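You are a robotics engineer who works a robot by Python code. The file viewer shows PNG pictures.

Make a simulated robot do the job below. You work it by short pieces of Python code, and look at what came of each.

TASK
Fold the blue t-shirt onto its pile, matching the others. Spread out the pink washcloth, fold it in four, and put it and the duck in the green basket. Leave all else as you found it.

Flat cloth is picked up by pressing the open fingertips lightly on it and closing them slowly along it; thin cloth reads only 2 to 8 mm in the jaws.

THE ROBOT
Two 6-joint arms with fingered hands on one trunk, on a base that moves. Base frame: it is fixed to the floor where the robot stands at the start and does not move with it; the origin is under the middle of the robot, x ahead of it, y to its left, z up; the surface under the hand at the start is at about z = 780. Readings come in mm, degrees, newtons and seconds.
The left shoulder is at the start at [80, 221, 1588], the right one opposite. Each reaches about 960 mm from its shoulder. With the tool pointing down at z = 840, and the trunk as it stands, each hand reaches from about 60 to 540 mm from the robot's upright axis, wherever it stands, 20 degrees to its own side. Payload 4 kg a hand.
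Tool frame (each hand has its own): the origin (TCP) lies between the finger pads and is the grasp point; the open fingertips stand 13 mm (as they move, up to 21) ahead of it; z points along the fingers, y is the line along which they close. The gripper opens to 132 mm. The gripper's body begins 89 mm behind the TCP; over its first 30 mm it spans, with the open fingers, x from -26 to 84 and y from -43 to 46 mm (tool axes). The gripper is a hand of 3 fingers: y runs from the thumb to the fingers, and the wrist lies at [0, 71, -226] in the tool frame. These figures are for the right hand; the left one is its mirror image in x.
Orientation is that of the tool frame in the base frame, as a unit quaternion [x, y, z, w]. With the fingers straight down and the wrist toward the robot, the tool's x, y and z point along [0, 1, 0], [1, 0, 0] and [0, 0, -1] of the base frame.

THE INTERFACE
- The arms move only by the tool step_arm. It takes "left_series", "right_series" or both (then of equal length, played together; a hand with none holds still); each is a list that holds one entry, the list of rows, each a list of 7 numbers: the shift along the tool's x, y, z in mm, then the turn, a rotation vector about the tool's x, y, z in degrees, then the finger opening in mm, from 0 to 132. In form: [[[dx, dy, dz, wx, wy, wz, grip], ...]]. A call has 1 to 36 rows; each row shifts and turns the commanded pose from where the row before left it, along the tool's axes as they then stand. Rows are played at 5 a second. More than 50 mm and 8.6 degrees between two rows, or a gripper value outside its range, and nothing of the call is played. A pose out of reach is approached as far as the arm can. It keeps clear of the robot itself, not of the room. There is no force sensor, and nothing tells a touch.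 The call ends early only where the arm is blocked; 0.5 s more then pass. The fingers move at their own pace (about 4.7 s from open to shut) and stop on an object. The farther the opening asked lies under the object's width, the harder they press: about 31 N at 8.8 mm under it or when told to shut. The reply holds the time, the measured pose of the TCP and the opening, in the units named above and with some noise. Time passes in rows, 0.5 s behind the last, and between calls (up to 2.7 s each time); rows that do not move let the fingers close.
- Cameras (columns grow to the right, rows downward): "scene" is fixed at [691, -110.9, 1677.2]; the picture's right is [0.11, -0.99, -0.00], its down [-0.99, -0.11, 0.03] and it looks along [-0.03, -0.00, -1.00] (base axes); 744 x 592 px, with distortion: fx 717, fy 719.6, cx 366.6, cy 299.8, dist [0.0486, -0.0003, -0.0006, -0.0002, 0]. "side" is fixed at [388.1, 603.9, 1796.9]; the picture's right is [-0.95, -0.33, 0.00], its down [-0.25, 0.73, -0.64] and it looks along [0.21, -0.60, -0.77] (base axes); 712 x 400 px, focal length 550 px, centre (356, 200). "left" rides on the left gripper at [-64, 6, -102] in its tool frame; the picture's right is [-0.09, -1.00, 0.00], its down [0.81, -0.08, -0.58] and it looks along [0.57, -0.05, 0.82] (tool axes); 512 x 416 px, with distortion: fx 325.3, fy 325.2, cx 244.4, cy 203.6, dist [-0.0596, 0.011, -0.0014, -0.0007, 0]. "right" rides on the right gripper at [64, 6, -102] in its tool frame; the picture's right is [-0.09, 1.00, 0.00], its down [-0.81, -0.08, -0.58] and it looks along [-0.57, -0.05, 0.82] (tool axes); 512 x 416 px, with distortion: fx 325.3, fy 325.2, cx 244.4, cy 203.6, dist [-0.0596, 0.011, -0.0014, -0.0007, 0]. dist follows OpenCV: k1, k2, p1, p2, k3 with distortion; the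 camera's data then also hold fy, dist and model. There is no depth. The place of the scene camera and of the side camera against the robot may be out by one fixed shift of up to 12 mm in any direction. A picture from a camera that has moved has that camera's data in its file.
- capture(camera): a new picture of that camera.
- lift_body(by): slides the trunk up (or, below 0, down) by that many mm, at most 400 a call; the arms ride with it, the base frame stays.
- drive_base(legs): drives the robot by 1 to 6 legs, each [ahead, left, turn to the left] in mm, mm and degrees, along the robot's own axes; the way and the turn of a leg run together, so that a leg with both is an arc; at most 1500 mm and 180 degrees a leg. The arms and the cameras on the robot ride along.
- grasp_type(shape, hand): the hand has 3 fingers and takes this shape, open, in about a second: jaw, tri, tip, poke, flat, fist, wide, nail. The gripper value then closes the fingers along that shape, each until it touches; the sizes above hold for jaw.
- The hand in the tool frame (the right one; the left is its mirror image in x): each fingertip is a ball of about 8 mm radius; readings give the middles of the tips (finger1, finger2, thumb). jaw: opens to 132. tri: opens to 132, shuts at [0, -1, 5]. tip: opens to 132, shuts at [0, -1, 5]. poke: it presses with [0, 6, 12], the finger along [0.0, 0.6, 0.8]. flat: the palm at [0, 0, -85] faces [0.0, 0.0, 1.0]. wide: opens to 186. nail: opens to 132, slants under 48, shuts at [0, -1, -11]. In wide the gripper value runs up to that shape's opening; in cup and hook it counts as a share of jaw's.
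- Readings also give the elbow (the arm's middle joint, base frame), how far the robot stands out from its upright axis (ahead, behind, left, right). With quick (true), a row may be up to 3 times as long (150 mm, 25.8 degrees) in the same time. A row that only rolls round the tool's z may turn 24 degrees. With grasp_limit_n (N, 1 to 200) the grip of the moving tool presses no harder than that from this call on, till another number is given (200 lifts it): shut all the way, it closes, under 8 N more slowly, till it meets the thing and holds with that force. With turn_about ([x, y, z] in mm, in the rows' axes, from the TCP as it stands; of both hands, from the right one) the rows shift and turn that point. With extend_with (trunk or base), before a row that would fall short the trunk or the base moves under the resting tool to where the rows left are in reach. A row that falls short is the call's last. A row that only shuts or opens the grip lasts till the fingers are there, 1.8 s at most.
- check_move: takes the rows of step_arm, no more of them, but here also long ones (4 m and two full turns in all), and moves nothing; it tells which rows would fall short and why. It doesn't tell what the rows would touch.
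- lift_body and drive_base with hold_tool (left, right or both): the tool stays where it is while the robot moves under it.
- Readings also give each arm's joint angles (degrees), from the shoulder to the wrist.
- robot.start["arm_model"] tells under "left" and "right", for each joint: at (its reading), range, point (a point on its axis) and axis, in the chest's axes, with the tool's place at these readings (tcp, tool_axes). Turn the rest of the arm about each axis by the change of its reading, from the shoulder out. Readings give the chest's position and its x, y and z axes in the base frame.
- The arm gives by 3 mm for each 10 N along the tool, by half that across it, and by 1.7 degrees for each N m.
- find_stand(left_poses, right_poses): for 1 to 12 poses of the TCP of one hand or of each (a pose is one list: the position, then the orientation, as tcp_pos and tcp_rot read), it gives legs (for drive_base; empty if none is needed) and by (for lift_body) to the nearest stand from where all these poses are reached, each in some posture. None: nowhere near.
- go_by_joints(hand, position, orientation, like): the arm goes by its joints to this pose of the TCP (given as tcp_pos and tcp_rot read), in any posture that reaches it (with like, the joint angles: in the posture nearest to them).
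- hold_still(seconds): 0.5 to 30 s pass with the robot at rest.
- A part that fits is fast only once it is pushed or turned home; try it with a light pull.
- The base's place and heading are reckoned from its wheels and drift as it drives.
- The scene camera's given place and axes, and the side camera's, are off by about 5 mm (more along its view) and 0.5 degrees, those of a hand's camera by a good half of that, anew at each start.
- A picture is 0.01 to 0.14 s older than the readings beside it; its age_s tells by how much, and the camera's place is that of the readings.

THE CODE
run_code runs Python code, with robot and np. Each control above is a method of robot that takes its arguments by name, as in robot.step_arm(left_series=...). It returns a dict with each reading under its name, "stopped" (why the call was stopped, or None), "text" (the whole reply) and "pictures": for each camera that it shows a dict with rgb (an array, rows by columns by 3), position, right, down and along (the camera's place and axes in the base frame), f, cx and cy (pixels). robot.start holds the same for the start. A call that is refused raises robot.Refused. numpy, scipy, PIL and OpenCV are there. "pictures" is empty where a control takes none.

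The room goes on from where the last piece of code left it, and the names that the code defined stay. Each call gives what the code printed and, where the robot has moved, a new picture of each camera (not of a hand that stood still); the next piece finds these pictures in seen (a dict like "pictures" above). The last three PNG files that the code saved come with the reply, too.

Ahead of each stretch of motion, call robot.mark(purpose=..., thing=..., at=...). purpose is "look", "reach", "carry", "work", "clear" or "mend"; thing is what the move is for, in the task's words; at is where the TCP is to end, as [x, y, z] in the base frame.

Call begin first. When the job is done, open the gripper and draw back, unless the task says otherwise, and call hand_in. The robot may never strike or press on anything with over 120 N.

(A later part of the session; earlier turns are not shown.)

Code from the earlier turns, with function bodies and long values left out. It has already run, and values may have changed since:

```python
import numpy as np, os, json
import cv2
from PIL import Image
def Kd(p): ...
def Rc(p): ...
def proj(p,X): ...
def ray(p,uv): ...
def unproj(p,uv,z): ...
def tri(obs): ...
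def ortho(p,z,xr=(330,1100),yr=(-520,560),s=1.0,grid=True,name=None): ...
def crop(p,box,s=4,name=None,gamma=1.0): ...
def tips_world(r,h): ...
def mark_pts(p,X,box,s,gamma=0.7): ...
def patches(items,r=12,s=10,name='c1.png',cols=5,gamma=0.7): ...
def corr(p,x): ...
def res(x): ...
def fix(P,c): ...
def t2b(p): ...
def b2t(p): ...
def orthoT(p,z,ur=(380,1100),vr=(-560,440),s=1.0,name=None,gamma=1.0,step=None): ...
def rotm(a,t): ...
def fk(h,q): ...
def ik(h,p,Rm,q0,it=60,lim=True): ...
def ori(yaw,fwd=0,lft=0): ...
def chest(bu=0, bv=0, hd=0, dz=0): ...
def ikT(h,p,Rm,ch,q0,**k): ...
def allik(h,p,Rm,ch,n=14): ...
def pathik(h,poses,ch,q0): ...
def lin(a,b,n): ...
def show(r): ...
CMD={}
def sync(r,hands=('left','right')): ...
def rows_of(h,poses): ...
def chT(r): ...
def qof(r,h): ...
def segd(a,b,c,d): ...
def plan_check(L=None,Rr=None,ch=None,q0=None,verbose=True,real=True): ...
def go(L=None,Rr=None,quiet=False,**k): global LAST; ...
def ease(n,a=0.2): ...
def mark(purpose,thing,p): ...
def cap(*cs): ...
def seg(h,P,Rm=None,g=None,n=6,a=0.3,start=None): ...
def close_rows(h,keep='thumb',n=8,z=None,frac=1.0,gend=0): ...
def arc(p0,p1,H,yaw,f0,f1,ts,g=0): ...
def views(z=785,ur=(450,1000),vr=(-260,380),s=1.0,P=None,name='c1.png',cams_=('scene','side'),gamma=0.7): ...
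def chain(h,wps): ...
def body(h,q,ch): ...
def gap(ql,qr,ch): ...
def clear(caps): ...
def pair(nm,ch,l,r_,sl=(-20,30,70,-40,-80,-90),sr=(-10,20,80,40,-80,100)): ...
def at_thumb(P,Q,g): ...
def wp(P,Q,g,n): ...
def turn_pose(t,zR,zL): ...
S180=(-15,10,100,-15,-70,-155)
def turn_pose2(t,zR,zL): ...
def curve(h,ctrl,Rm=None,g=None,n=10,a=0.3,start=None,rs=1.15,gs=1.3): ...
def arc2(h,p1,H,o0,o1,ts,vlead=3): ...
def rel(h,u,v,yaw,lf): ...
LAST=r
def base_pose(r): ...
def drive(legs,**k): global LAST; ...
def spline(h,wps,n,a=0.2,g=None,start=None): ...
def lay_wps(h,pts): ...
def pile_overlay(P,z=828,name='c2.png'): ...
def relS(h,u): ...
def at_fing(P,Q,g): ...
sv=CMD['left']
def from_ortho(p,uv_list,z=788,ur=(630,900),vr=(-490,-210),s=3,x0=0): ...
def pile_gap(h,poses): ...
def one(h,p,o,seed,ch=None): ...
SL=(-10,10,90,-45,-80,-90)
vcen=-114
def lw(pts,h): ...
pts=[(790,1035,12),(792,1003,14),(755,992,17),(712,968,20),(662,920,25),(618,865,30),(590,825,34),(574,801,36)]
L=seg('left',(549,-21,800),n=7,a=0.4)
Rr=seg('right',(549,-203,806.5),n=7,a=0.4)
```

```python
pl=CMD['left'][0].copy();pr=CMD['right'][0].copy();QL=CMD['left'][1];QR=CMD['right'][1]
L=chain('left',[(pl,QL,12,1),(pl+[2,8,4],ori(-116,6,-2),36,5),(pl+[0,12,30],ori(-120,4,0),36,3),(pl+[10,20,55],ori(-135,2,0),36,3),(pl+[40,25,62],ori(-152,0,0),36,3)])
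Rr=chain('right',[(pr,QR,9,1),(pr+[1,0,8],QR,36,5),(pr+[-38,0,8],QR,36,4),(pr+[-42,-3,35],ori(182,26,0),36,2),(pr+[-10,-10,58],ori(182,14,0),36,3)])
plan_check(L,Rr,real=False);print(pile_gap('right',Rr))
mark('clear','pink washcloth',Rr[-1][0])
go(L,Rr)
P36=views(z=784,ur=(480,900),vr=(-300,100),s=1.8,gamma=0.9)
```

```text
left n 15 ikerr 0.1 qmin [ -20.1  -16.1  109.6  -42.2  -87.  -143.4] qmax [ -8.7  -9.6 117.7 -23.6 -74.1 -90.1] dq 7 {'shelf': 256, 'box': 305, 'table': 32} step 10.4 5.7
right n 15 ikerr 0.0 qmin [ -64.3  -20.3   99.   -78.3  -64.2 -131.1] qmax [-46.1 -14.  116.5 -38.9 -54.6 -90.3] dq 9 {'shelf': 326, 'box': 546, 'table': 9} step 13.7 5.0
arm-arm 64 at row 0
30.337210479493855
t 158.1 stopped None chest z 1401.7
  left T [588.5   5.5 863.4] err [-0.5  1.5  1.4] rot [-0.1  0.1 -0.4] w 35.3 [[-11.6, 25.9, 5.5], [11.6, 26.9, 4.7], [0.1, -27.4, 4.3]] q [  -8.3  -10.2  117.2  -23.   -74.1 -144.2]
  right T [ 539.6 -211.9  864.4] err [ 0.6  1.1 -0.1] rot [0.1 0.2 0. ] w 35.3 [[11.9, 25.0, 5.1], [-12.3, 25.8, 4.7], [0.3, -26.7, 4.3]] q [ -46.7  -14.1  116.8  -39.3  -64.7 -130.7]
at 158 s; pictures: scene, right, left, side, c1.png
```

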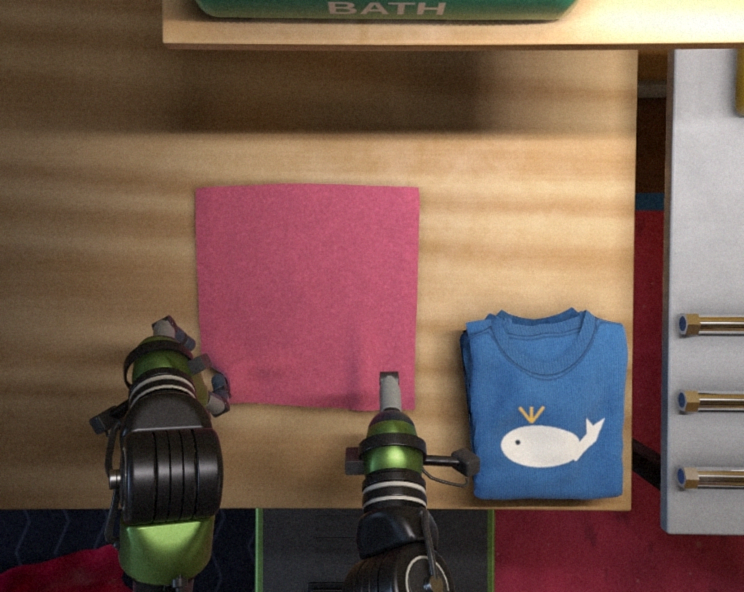

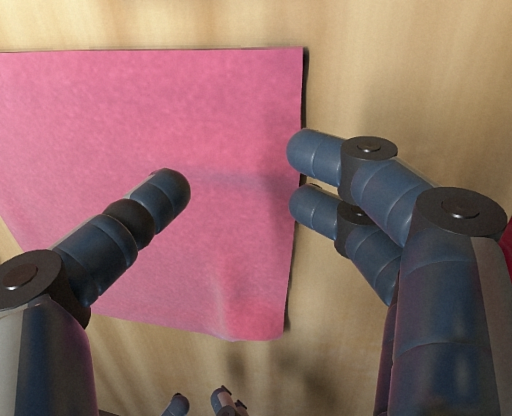

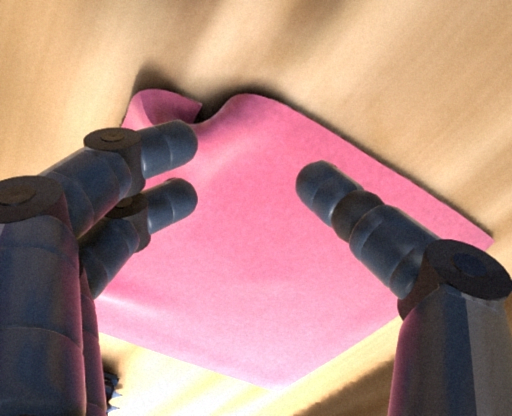

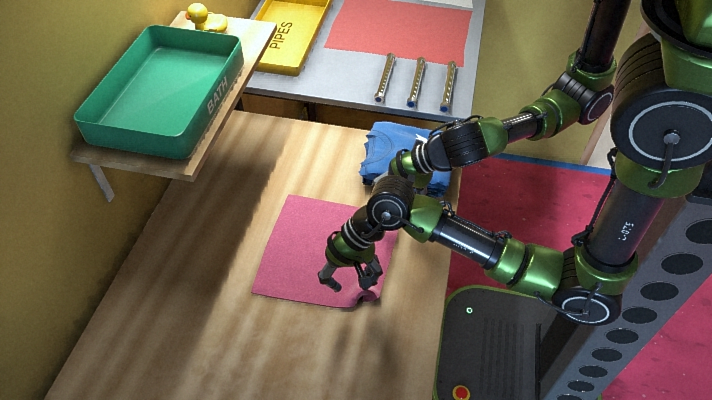

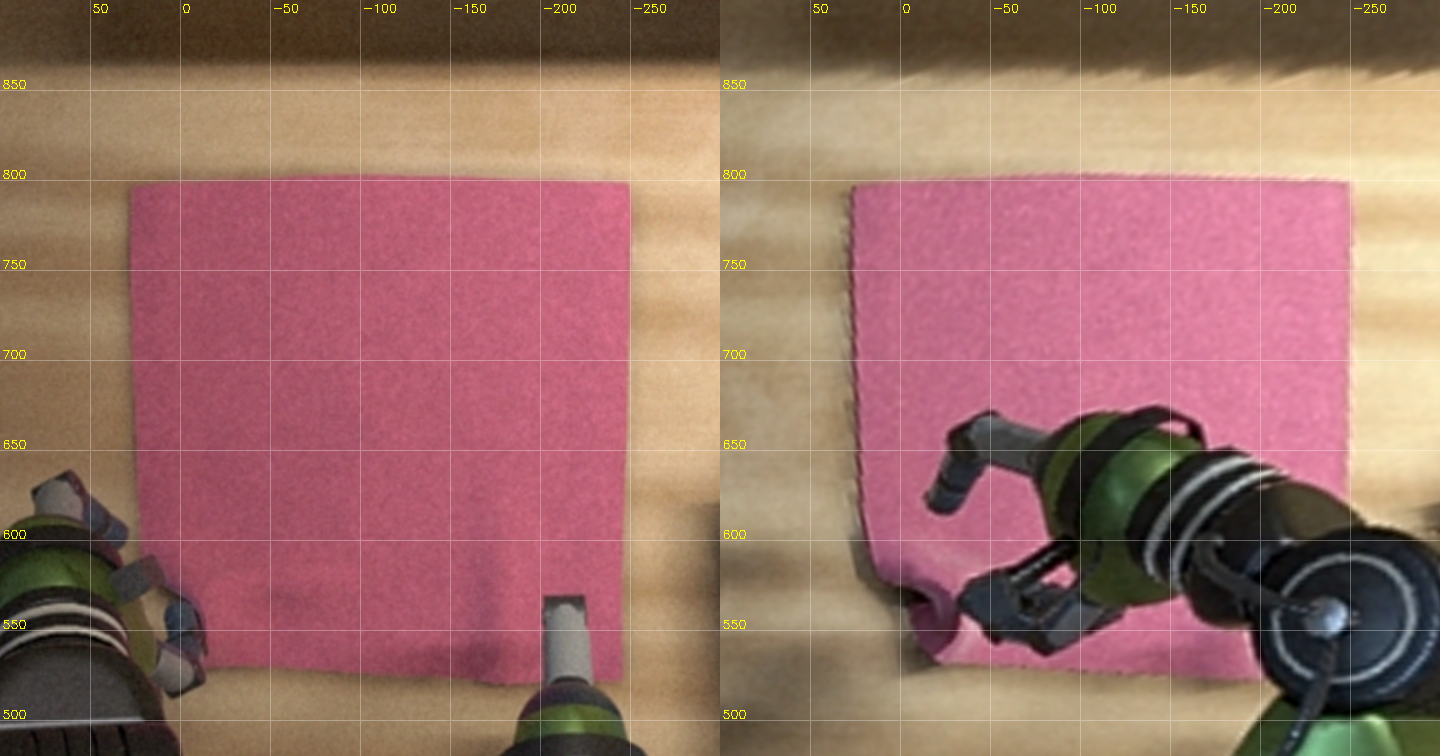

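```python
show(LAST)
P36.update(cap('left','right'))
Image.fromarray(np.hstack([crop(P36['left'],(90,60,310,200),4,None,0.8),crop(P36['side'],(330,270,400,326),10,None,0.7)])).save('c1.png')
ims=[np.hstack([orthoT(P36[c],z,(500,640),(-80,60),3.2,None,0.8) for c in ('side','left','right')]) for z in (784,800)]
Image.fromarray(np.vstack(ims)).save('c2.png')
```

```text
t 158.1 stopped None base [160.4, -185.4, 6.5] chest [162.4, -185.3, 1401.7]
left T [588.5   5.5 863.4] w 35.3 tips [[-11.6, 25.9, 5.5], [11.6, 26.9, 4.7], [0.1, -27.4, 4.3]] q [-8.3, -10.2, 0.0, 117.2, -23.0, -74.1, -144.2]
right T [ 539.6 -211.9  864.4] w 35.3 tips [[11.9, 25.0, 5.1], [-12.3, 25.8, 4.7], [0.3, -26.7, 4.3]] q [-46.7, -14.1, 0.0, 116.8, -39.3, -64.7, -130.7]
at 158 s; pictures: c1.png, c2.png
```

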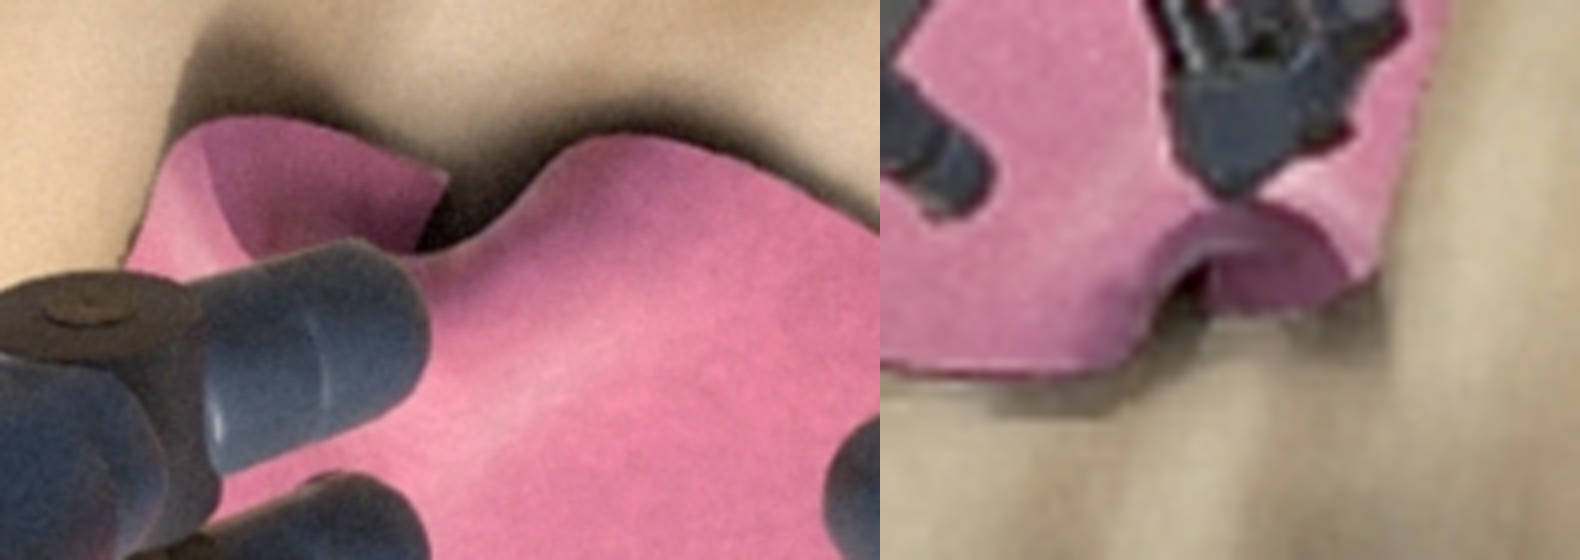

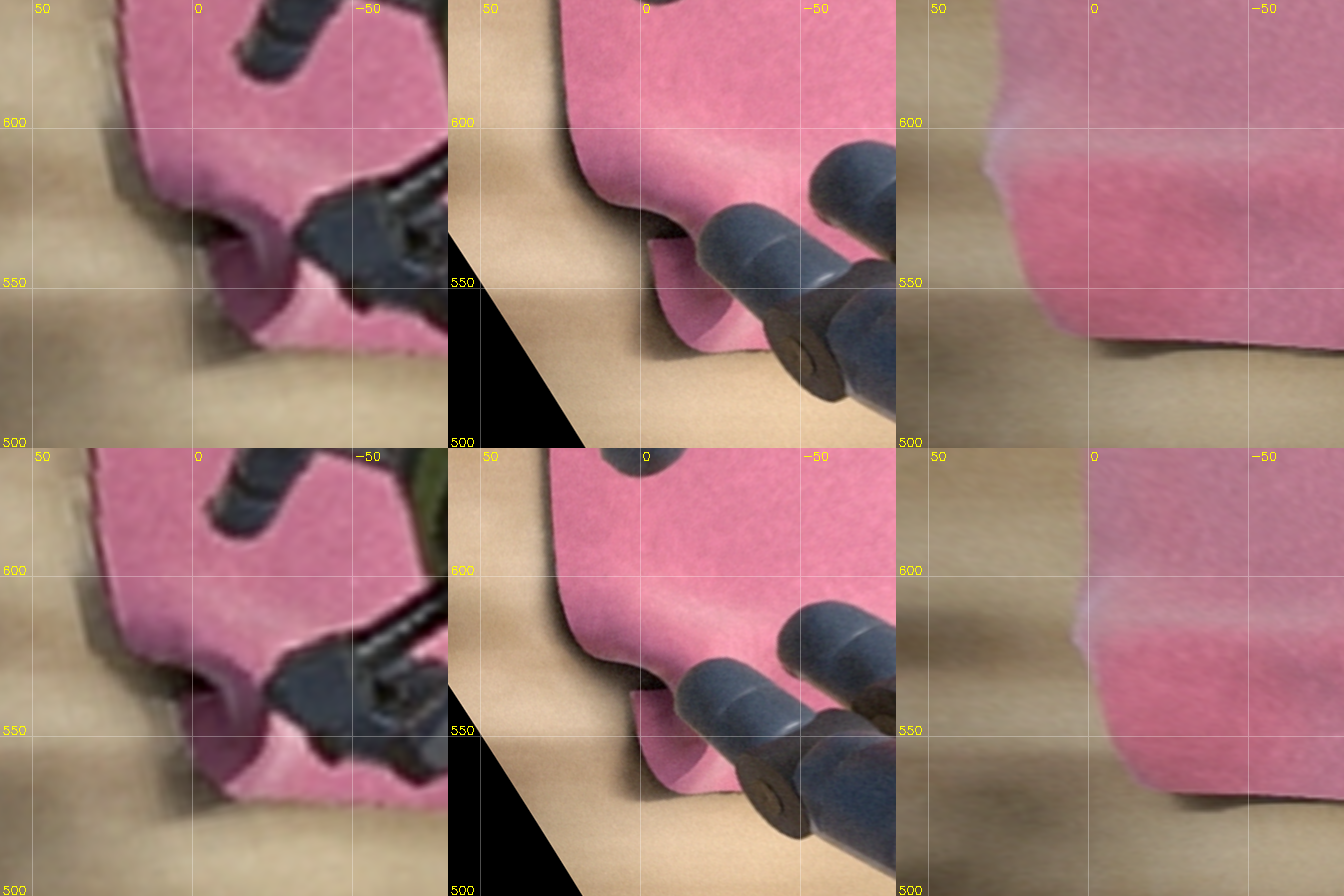

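```python
import inspect
P=cap('scene','side','left','right')
views(z=784,ur=(480,860),vr=(-290,90),s=2.0,P=P,name='c1.png')
Image.fromarray(np.hstack([crop(P['left'],(0,0,512,416),2,gamma=0.8),crop(P['right'],(0,0,512,416),2,gamma=0.8)])).save('c2.png')
Image.fromarray(np.vstack([np.pad(P['scene']['rgb'],((0,0),(0,0),(0,0))),np.pad(P['side']['rgb'],((0,0),(0,32),(0,0)))])).save('c3.png')
print(LAST['text'])
```

```text
clock: 158.1
left_tcp_pos: [584.1, 72.1, 863.4]
left_tcp_rot: [0.883, -0.469, 0.0, 0.001]
left_width: 35.3
left_shape: jaw
left_fingertips: [[-11.6, 25.9, 5.5], [11.6, 26.9, 4.7], [0.1, -27.4, 4.3]]
left_joint angles: [-8.3, -10.2, 0.0, 117.2, -23.0, -74.1, -144.2]
left_elbow: [186.0, 43.0, 1026.0]
right_tcp_pos: [560.1, -149.5, 864.4]
right_tcp_rot: [0.752, -0.648, 0.081, -0.089]
right_width: 35.3
right_shape: jaw
right_fingertips: [[11.9, 25.0, 5.1], [-12.3, 25.8, 4.7], [0.3, -26.7, 4.3]]
right_joint angles: [-46.7, -14.1, 0.0, 116.8, -39.3, -64.7, -130.7]
right_elbow: [232.0, -440.0, 1029.0]
left joints allow a turn about the tool's z of: [20.0, -70.0]
right joints allow a turn about the tool's z of: [70.0, -30.0]
trunk travel left (down, up): [-654.0, 186.0]
robot x, y, heading: [160.4, -185.4, 6.5]
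stands out: [510.0, 290.0, 300.0, 340.0]
chest position: [162.4, -185.3, 1401.7]
chest axes: [[0.9937, 0.1123, -0.0014], [-0.1123, 0.9937, -0.0003], [0.0013, 0.0004, 1.0]]
at 158 s; pictures: c1.png, c3.png
```

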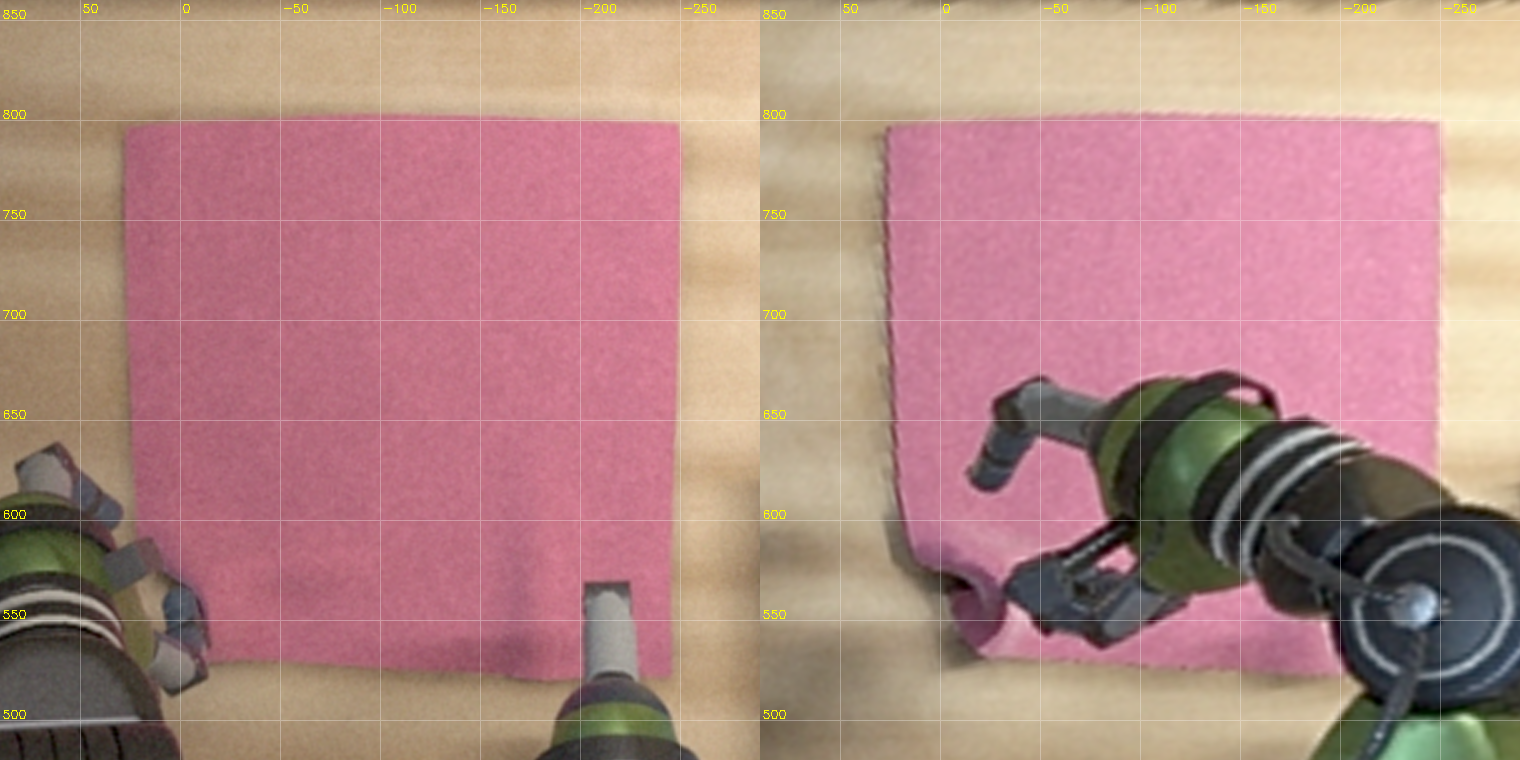

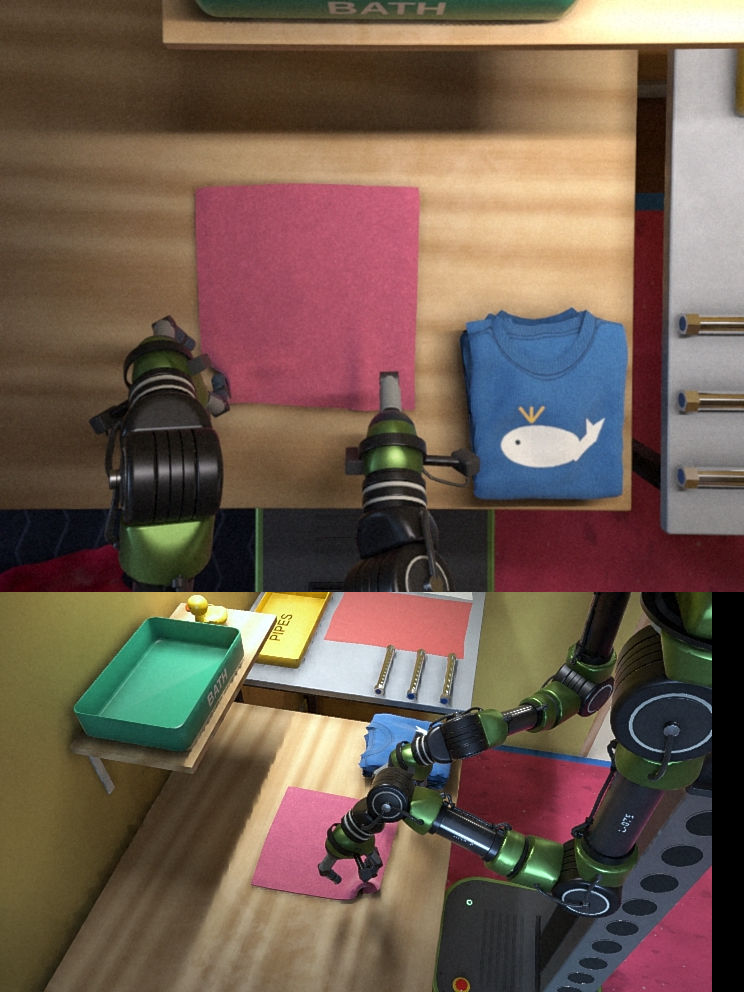

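View c2.png

```text
The path c2.png is not an absolute path, it should start with `/`. Maybe you meant /c2.png?
```

```python
import os;print(os.getcwd())
a=crop(P['left'],(0,0,512,416),2,gamma=0.7)
b=crop(P['side'],(335,260,405,317),14,gamma=0.7)
H=max(a.shape[0],b.shape[0])
Image.fromarray(np.hstack([np.pad(a,((0,H-a.shape[0]),(0,0),(0,0))),np.pad(b,((0,H-b.shape[0]),(0,0),(0,0)))])).save('c1.png')
orthoT(P['left'],784,(490,640),(-90,60),5.0,'c2.png',0.7)
print(b2t(P['left']['position']),b2t(P['side']['position']))
```

```text
/workdir/runs/start0
[553.1  60.5 965.9] [ 459.1  552.4 1795.8]
at 158 s; pictures: c2.png
```

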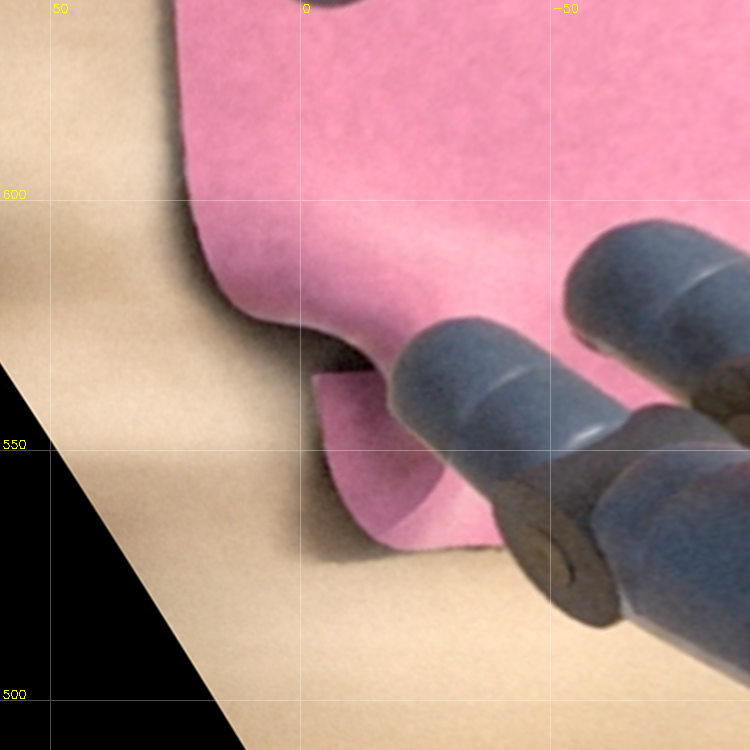

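View /workdir/runs/start0/c1.png

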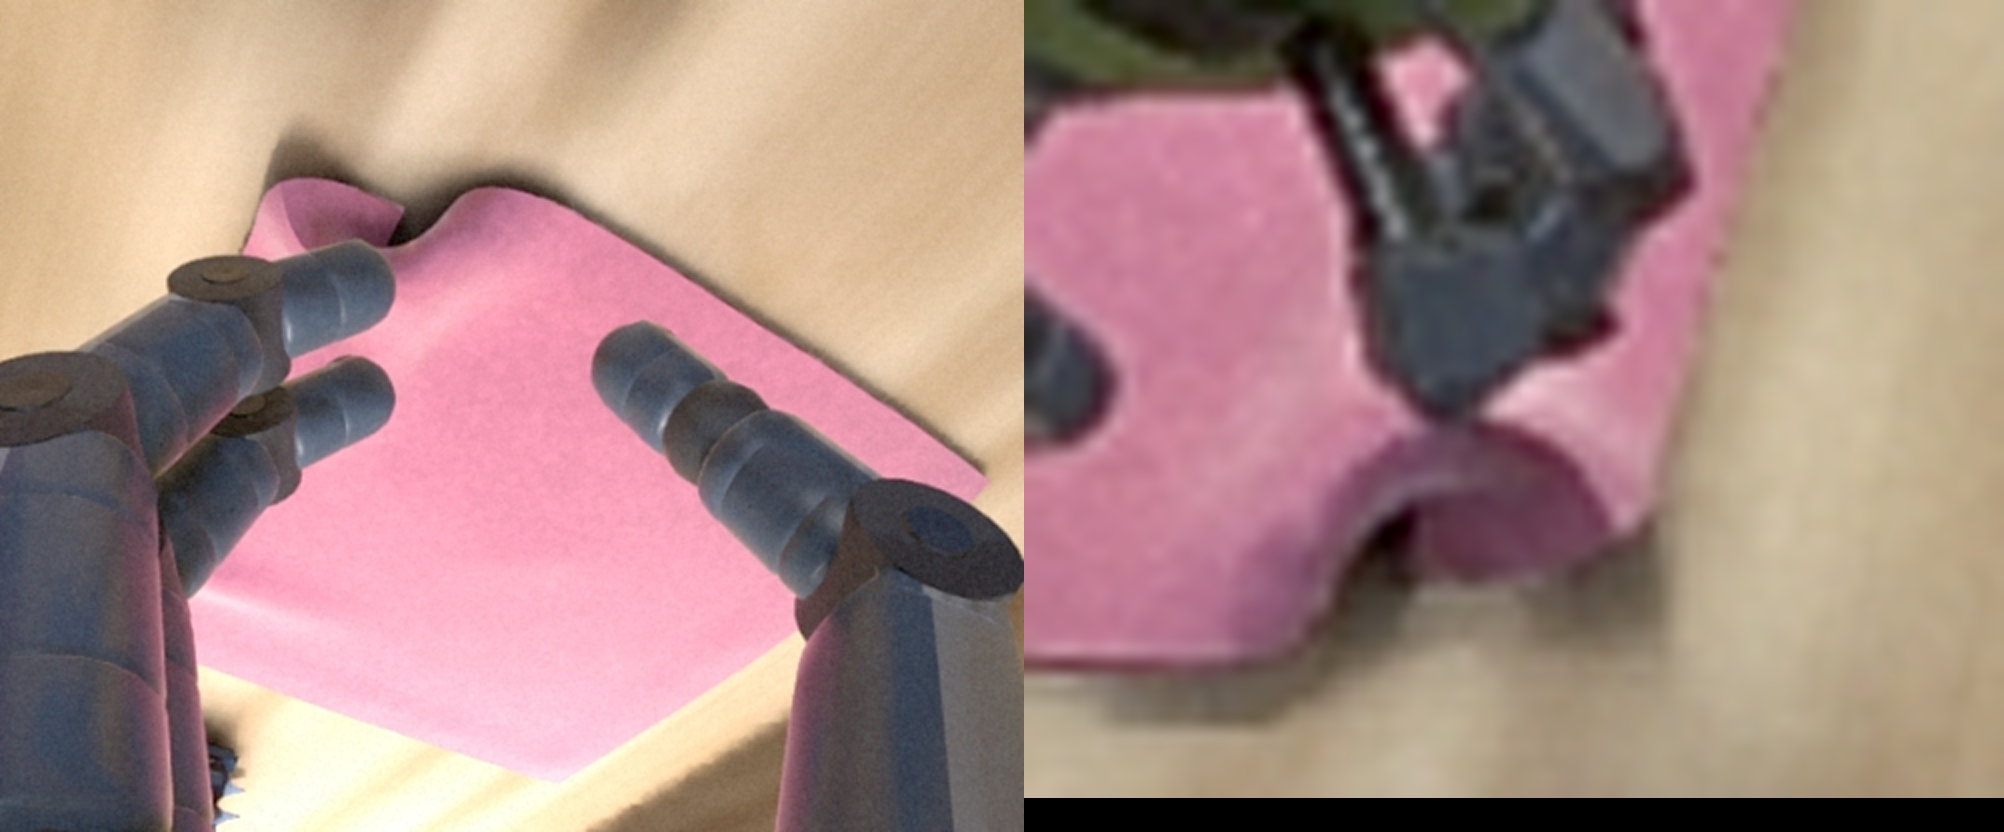

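```python
Q=ori(-152,-12,0);g=36
pa=at_thumb((553,-7,812),Q,g)
L=curve('left',[(pa[0]+5,pa[1],845),pa],Q,g,n=6,a=0.3)
st=[L[-1][0],Q,g]
for pt in [(553.5,-8,801),(554,-9,793.5),(554,-9,790.3),(552,-3,790.3),(547,4,790.3),(540,10,790.3),(534,13,790.3),(532,14,791),(531,15,800),(534,17,822),(540,20,845)]:
    L.append((at_thumb(pt,Q,g),Q,g))
plan_check(L=L)
print(L[-1][0])
```

```text
left n 17 ikerr 0.1 qmin [ -13.7  -15.2  108.4  -23.6  -85.  -147.3] qmax [  -8.8   -9.7  119.5  -21.2  -75.  -139.4] dq 4 {'shelf': 258, 'box': 302, 'table': 34} step 24.0 3.3
arm-arm 65 at row 8
every row is in reach
left fingertips at the last pose, as now bent (base frame): [[484.0, 62.0, 856.0], [498.0, 42.0, 854.0], [534.0, 82.0, 846.0]]
[517.6   7.3 854.2]
at 158 s; pictures: scene, side
```

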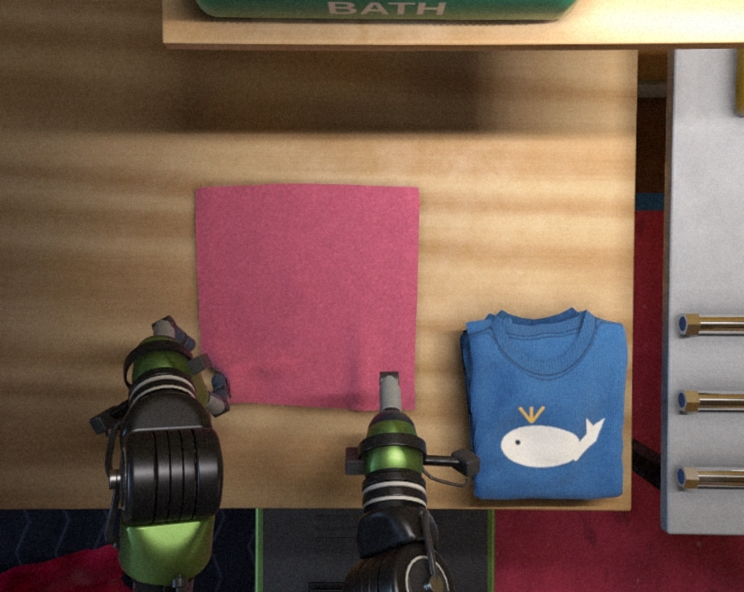

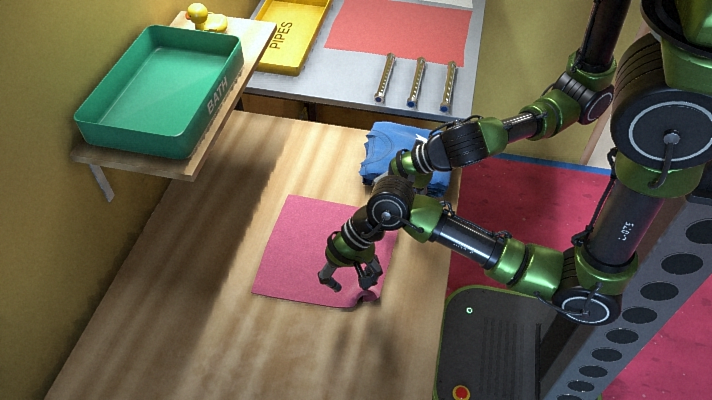

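```python
mark('work','pink washcloth',L[-1][0])
go(L=L)
P=cap('scene','side','left')
Image.fromarray(np.hstack([orthoT(P[c],784,(490,640),(-90,60),4.0,None,0.7) for c in('left','side','scene')])).save('d1.png')
```

```text
t 162.0 stopped None chest z 1401.7
  left T [516.9   8.5 855.4] err [-0.7  1.2  1.2] rot [-0.2 -0.2 -0.2] w 35.0 [[-11.6, 25.9, 5.5], [11.6, 26.9, 4.7], [0.1, -27.4, 4.3]] q [  -8.4  -14.   120.5  -20.8  -84.7 -147.8]
at 162 s; pictures: scene, left, side, d1.png
```

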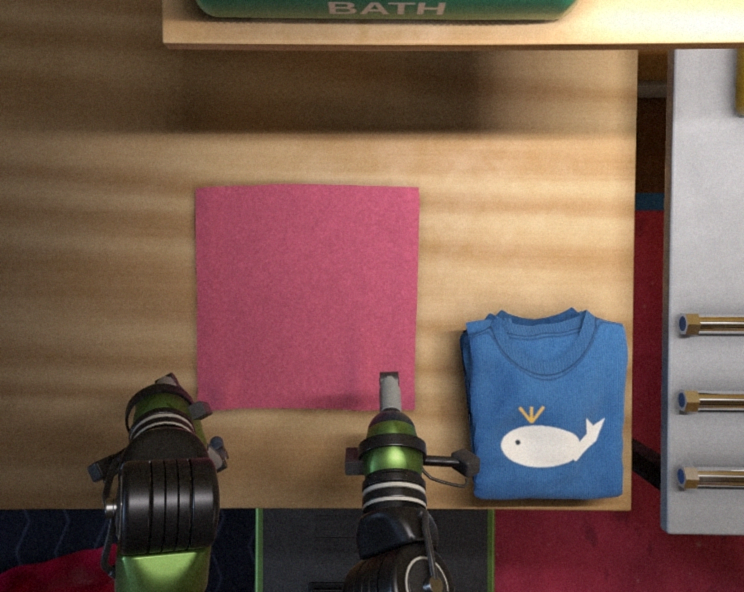

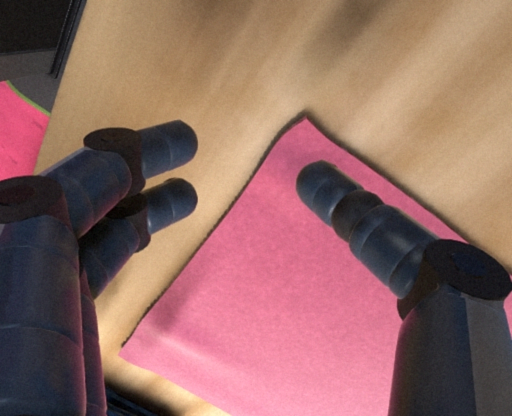

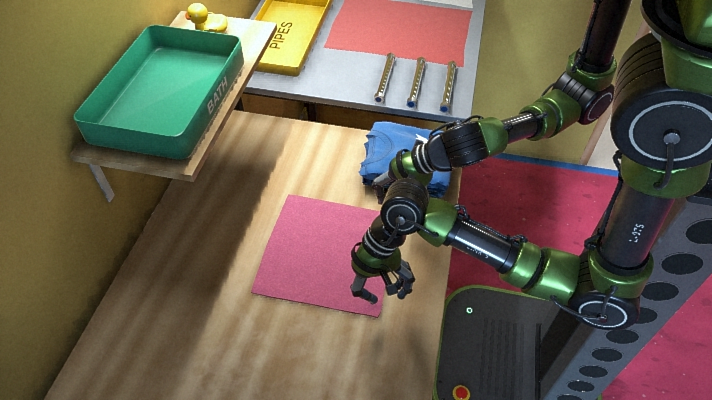

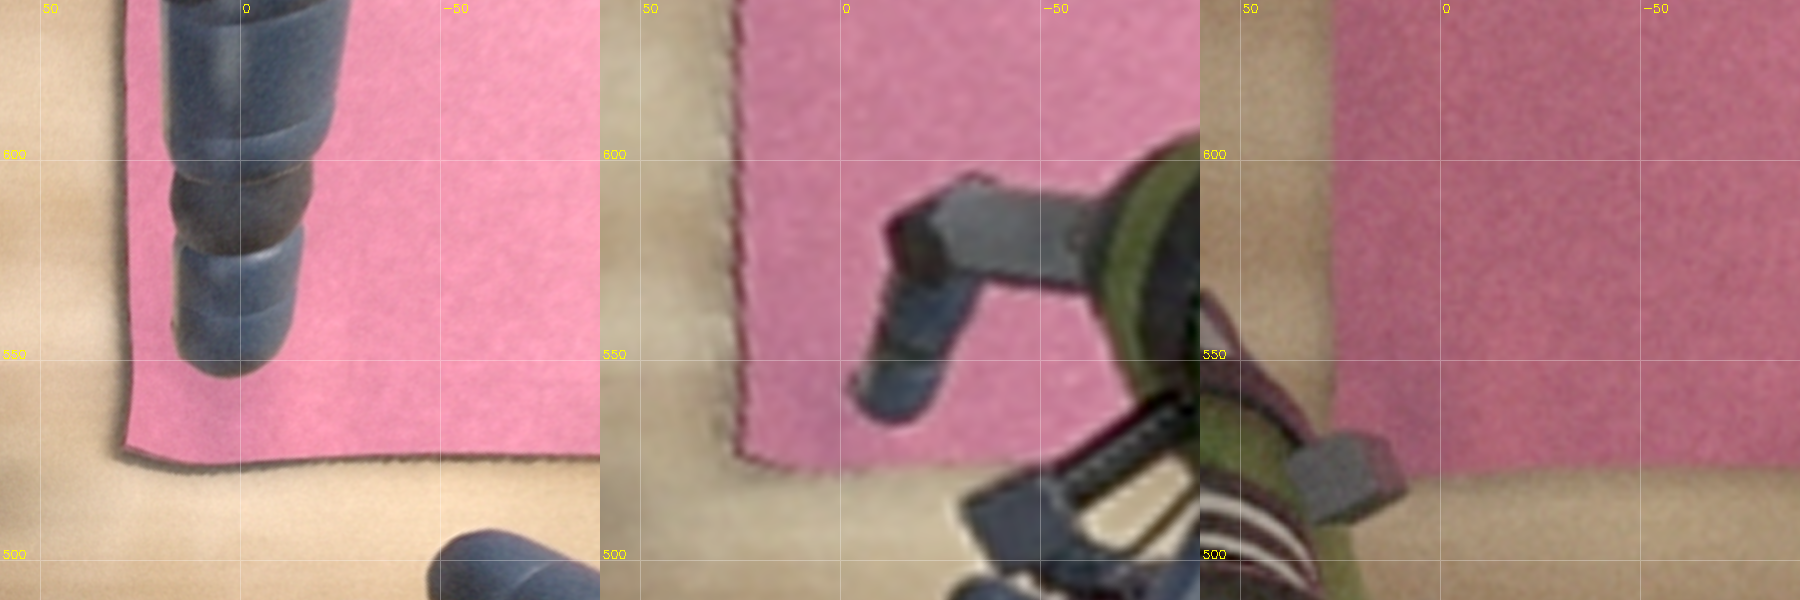

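```python
def pinkmask(p):
    im=p['rgb'].astype(float);r,g,b=im[...,0],im[...,1],im[...,2]
    return ((b-g)>6)&((r-g)>35)
def pink_outline(p,z):
    m=pinkmask(p).astype(np.uint8);m=cv2.morphologyEx(m,cv2.MORPH_OPEN,np.ones((3,3)))
    n,lab,st,ce=cv2.connectedComponentsWithStats(m)
    best=None
    for i in range(1,n):
        if st[i,4]<2000: continue
        c=b2t(unproj(p,ce[i],z))
        if 480<c[0]<850 and -280<c[1]<60: best=i
    cs,_=cv2.findContours((lab==best).astype(np.uint8),cv2.RETR_EXTERNAL,cv2.CHAIN_APPROX_NONE)
    return np.array([b2t(unproj(p,q[0].astype(float),z)) for q in max(cs,key=len)])
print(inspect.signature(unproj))
O=pink_outline(P['scene'],784)
for v in (20,10,-30,-110,-190,-235,-243):
    s=O[np.abs(O[:,1]-v)<2];print('v',v,s[:,0].min().round(1),s[:,0].max().round(1))
for u in (535,560,660,760,790):
    s=O[np.abs(O[:,0]-u)<2];print('u',u,s[:,1].min().round(1),s[:,1].max().round(1))
g=33
QL=ori(-168,-2,0);QR=ori(170,-2,0)
pl=at_thumb((792,17,788),QL,g);pr=at_thumb((792,-239,788),QR,g);pl[2]=pr[2]=792.5
print(pl,pr)
def appr(h,p,Q,g,n=12):
    a=curve(h,[(p[0]-70,p[1],865),(p[0],p[1],850),(p[0],p[1],803)],Q,g,n=n,a=0.25)
    a+=[(np.array([p[0],p[1],797.]),Q,g),(p.copy(),Q,g)]
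    return a
L=appr('left',pl,QL,g);Rr=appr('right',pr,QR,g)
sv={h:list(CMD[h]) for h in CMD}
CMD['left']=[pl,QL,g];CMD['right']=[pr,QR,g]
L+=close_rows('left','fingers',n=9);Rr+=close_rows('right','fingers',n=9)
CMD.update(sv)
q=plan_check(L,Rr);print(pile_gap('right',Rr))
```

```text
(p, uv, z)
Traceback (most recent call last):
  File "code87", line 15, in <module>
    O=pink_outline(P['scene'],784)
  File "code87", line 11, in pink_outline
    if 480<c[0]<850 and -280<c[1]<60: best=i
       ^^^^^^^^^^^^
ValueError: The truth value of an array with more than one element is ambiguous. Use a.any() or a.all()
at 162 s; pictures: none, as the robot has not moved
```

```python
def up(p,uv,z): return b2t(np.array(unproj(p,uv,z)).reshape(-1,3)[0])
def pink_outline(p,z):
    m=pinkmask(p).astype(np.uint8);m=cv2.morphologyEx(m,cv2.MORPH_OPEN,np.ones((3,3)))
    n,lab,st,ce=cv2.connectedComponentsWithStats(m)
    best=None
    for i in range(1,n):
        if st[i,4]<2000: continue
        c=up(p,ce[i],z)
        if 480<c[0]<850 and -280<c[1]<60: best=i
    cs,_=cv2.findContours((lab==best).astype(np.uint8),cv2.RETR_EXTERNAL,cv2.CHAIN_APPROX_NONE)
    return np.array([up(p,q[0].astype(float),z) for q in max(cs,key=len)])
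O=pink_outline(P['scene'],784)
for v in (20,10,-30,-110,-190,-235,-243):
    s=O[np.abs(O[:,1]-v)<2];print('v',v,s[:,0].min().round(1),s[:,0].max().round(1))
for u in (535,560,660,760,790):
    s=O[np.abs(O[:,0]-u)<2];print('u',u,s[:,1].min().round(1),s[:,1].max().round(1))
g=33
QL=ori(-168,-2,0);QR=ori(170,-2,0)
pl=at_thumb((792,17,788),QL,g);pr=at_thumb((792,-239,788),QR,g);pl[2]=pr[2]=792.5
print(pl,pr)
def appr(h,p,Q,g,n=12):
    a=curve(h,[(p[0]-70,p[1],865),(p[0],p[1],850),(p[0],p[1],803)],Q,g,n=n,a=0.25)
    a+=[(np.array([p[0],p[1],797.]),Q,g),(p.copy(),Q,g)]
    return a
L=appr('left',pl,QL,g);Rr=appr('right',pr,QR,g)
sv={h:list(CMD[h]) for h in CMD}
CMD['left']=[pl,QL,g];CMD['right']=[pr,QR,g]
L+=close_rows('left','fingers',n=9);Rr+=close_rows('right','fingers',n=9)
CMD.update(sv)
q=plan_check(L,Rr);print(pile_gap('right',Rr))
```

```text
v 20 531.9 795.3
v 10 521.9 796.5
v -30 525.6 799.2
v -110 524.4 800.6
v -190 523.3 798.3
v -235 523.4 798.4
v -243 523.5 797.1
u 535 -243.9 25.3
u 560 -243.8 25.3
u 660 -246.0 24.9
u 760 -248.1 26.7
u 790 -249.2 26.5
[767.2  11.7 792.5] [ 767.1 -234.6  792.5]
left n 24 ikerr 0.1 qmin [  -8.6  -12.6   73.2  -21.   -84.7 -163.2] qmax [  -2.5   17.2  119.   -10.8  -54.  -147.7] dq 6 {'shelf': 112, 'box': 289, 'table': 29} step 30.4 2.4
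right n 24 ikerr 0.1 qmin [ -45.3  -13.4   62.6  -38.2  -67.  -144.3] qmax [ -22.4   24.3  116.2  -22.2  -56.  -131.9] dq 9 {'shelf': 110, 'box': 549, 'table': 29} step 28.3 2.6
arm-arm 102 at row 4
every row is in reach
left fingertips at the last pose, as now bent (base frame): [[717.0, 97.0, 789.0], [724.0, 75.0, 789.0], [771.0, 103.0, 788.0]]
right fingertips at the last pose, as now bent (base frame): [[746.0, -155.0, 788.0], [747.0, -131.0, 788.0], [800.0, -146.0, 787.0]]
51.42462482821448
at 162 s; pictures: scene, side
```

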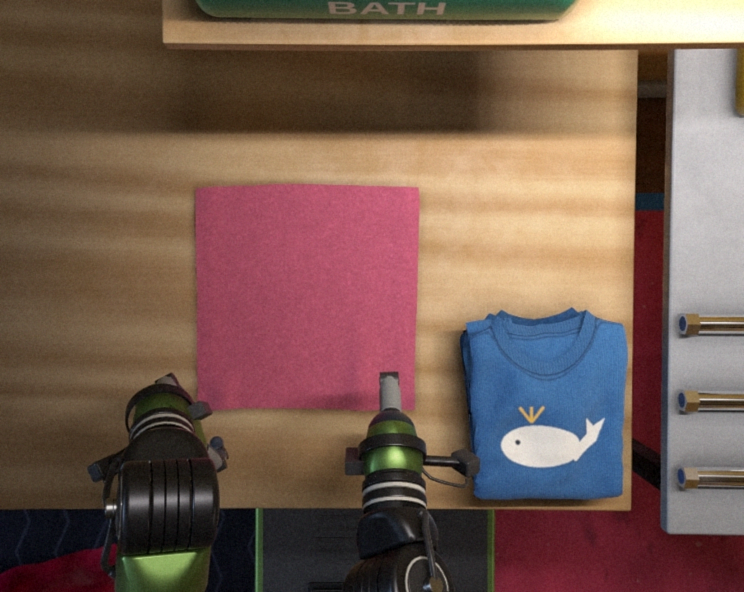

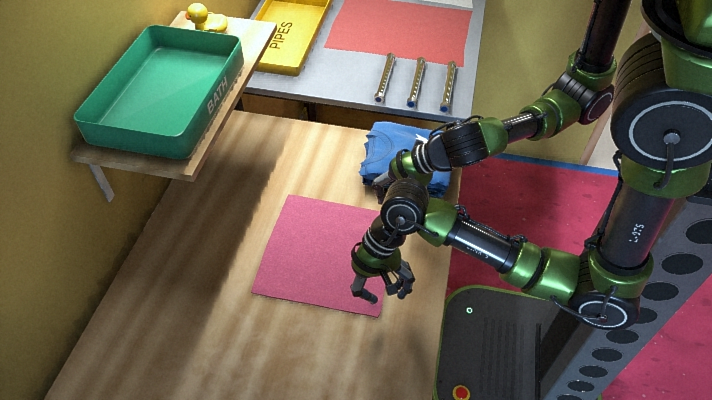

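```python
pl=at_thumb((790,17,788),QL,g);pr=at_thumb((791.5,-239,788),QR,g);pl[2]=pr[2]=792.5
L=appr('left',pl,QL,g);Rr=appr('right',pr,QR,g)
sv={h:list(CMD[h]) for h in CMD}
CMD['left']=[pl,QL,g];CMD['right']=[pr,QR,g]
L+=close_rows('left','fingers',n=9);Rr+=close_rows('right','fingers',n=9)
CMD.update(sv)
mark('reach','pink washcloth',L[-1][0])
go(L,Rr)
P=cap('scene','side','left','right')
Image.fromarray(np.hstack([crop(P[c],(130,90,390,330),3,gamma=0.75) for c in('left','right')])).save('d1.png')
```

```text
t 166.9 stopped None chest z 1401.8
  left T [749.2   8.8 794.2] err [0.1 0.6 1.7] rot [-0.1 -0.1  0.1] w 12.2 [[-12.0, 8.5, 3.0], [12.3, 9.6, 3.0], [-0.4, -6.1, -1.8]] q [  -2.9   13.4   79.2  -11.5  -55.9 -161.8]
  right T [ 752.5 -230.6  794.2] err [2.2 1.1 1.7] rot [ 0.  -0.1  0.2] w 12.2 [[11.8, 7.8, 2.5], [-12.0, 8.1, 3.8], [0.1, -7.2, -0.3]] q [ -23.6   21.2   68.1  -23.8  -58.2 -139.7]
at 167 s; pictures: scene, right, left, side, d1.png
```

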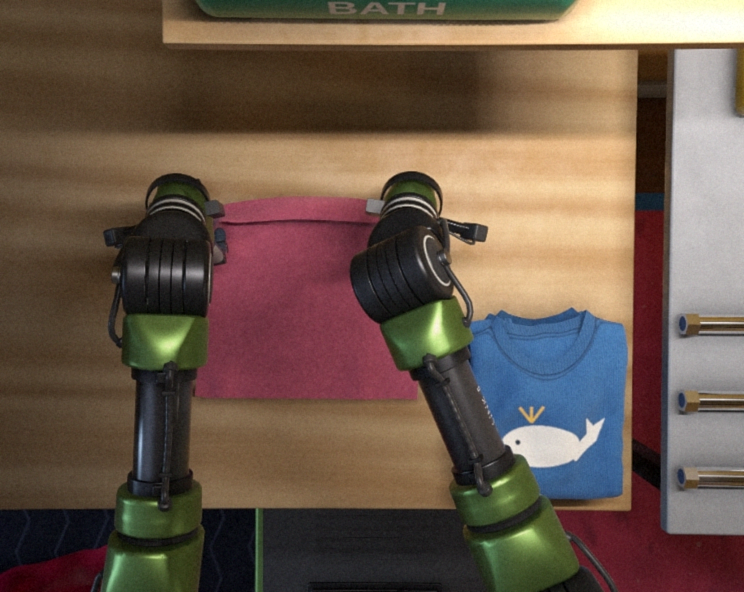

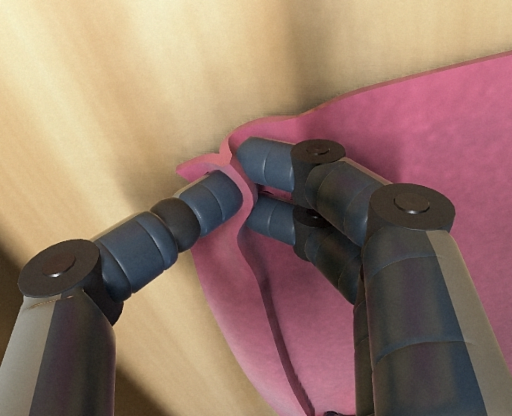

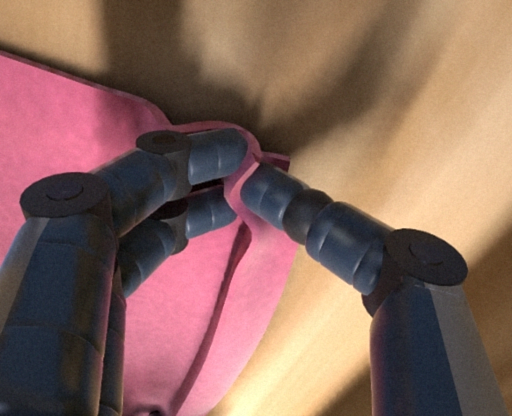

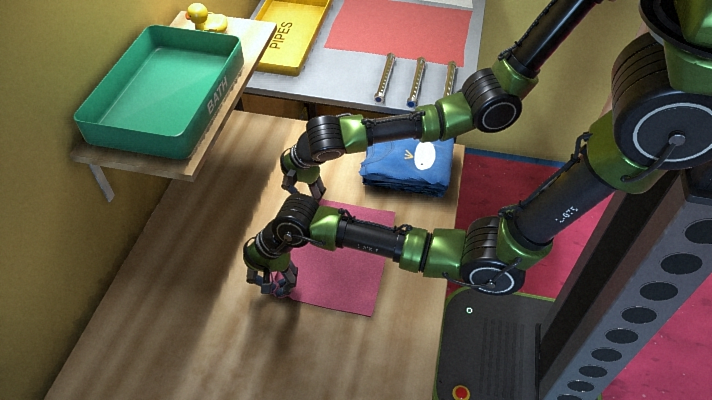

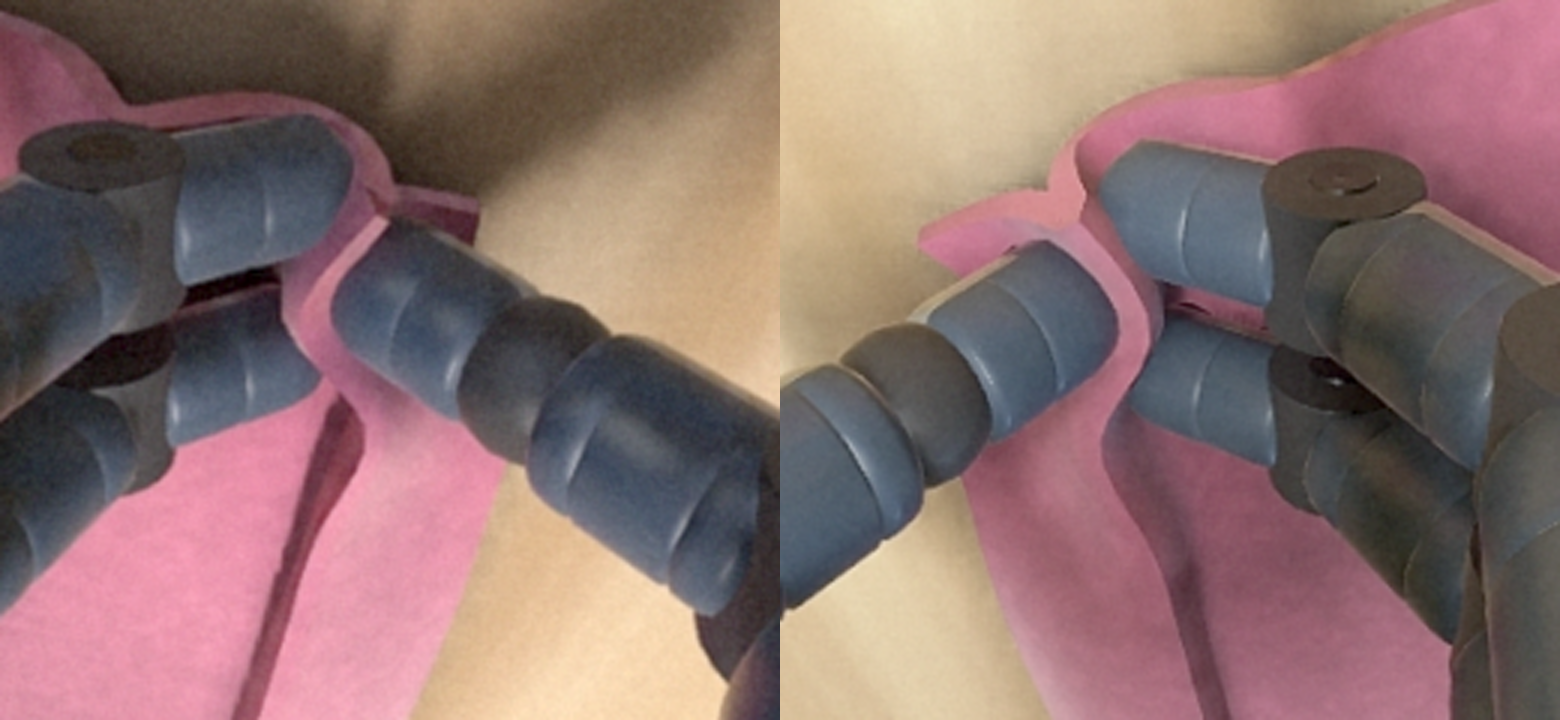

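```python
O=pink_outline(P['scene'],784)
for v in (20,10,-30,-110,-190,-235,-243):
    s=O[np.abs(O[:,1]-v)<2]
    if len(s):print('v',v,s[:,0].min().round(1),s[:,0].max().round(1))
for u in (542,560,600):
    s=O[np.abs(O[:,0]-u)<2];print('u',u,s[:,1].min().round(1),s[:,1].max().round(1))
views(z=784,ur=(480,860),vr=(-290,90),s=2.0,P=P,name='d2.png')
ts=ease(18,0.25)
L=arc2('left',(600,9,812),98,(-168,-2,0),(-168,18,0),ts)
Rr=arc2('right',(600,-231,812),98,(170,-2,0),(170,18,0),ts)
print(np.array([p for p,_,_ in L]))
q=plan_check(L,Rr,real=False);print(pile_gap('right',Rr))
```

```text
v 20 539.4 574.4
v 10 538.1 660.5
v -30 538.1 779.5
v -110 536.9 784.6
v -190 537.1 761.3
v -235 537.2 568.5
v -243 537.2 559.8
u 542 -247.6 27.8
u 560 -243.8 26.5
u 600 -211.2 11.4
[[748.6   8.3 795.1]
 [746.9   8.3 802.9]
 [743.5   8.4 815.7]
 [737.5   8.6 833.3]
 [727.9   8.7 854.1]
 [716.4   8.9 872. ]
 [703.3   9.  886.1]
 [689.2   9.  895.7]
 [674.5   9.  900.2]
 [659.9   9.  899.5]
 [645.7   9.  893.7]
 [632.7   9.  883. ]
 [621.2   9.  868.1]
 [611.6   9.  849.7]
 [605.6   9.  833.8]
 [602.2   9.  821.8]
 [600.5   9.  814.5]
 [600.    9.  812. ]]
left n 18 ikerr 0.0 qmin [  -5.7  -20.3   78.5  -21.5  -65.5 -163.4] qmax [  -3.1   13.8  118.3  -11.2  -36.1 -150. ] dq 6 {'shelf': 130, 'box': 292, 'table': 31} step 22.9 1.5
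right n 18 ikerr 0.0 qmin [ -39.6   -9.4   67.9  -47.8  -71.4 -142. ] qmax [ -23.4   21.2  109.   -23.8  -56.8 -115.3] dq 6 {'shelf': 127, 'box': 549, 'table': 31} step 23.0 1.5
arm-arm 103 at row 5
41.13195311274626
at 167 s; pictures: d2.png
```

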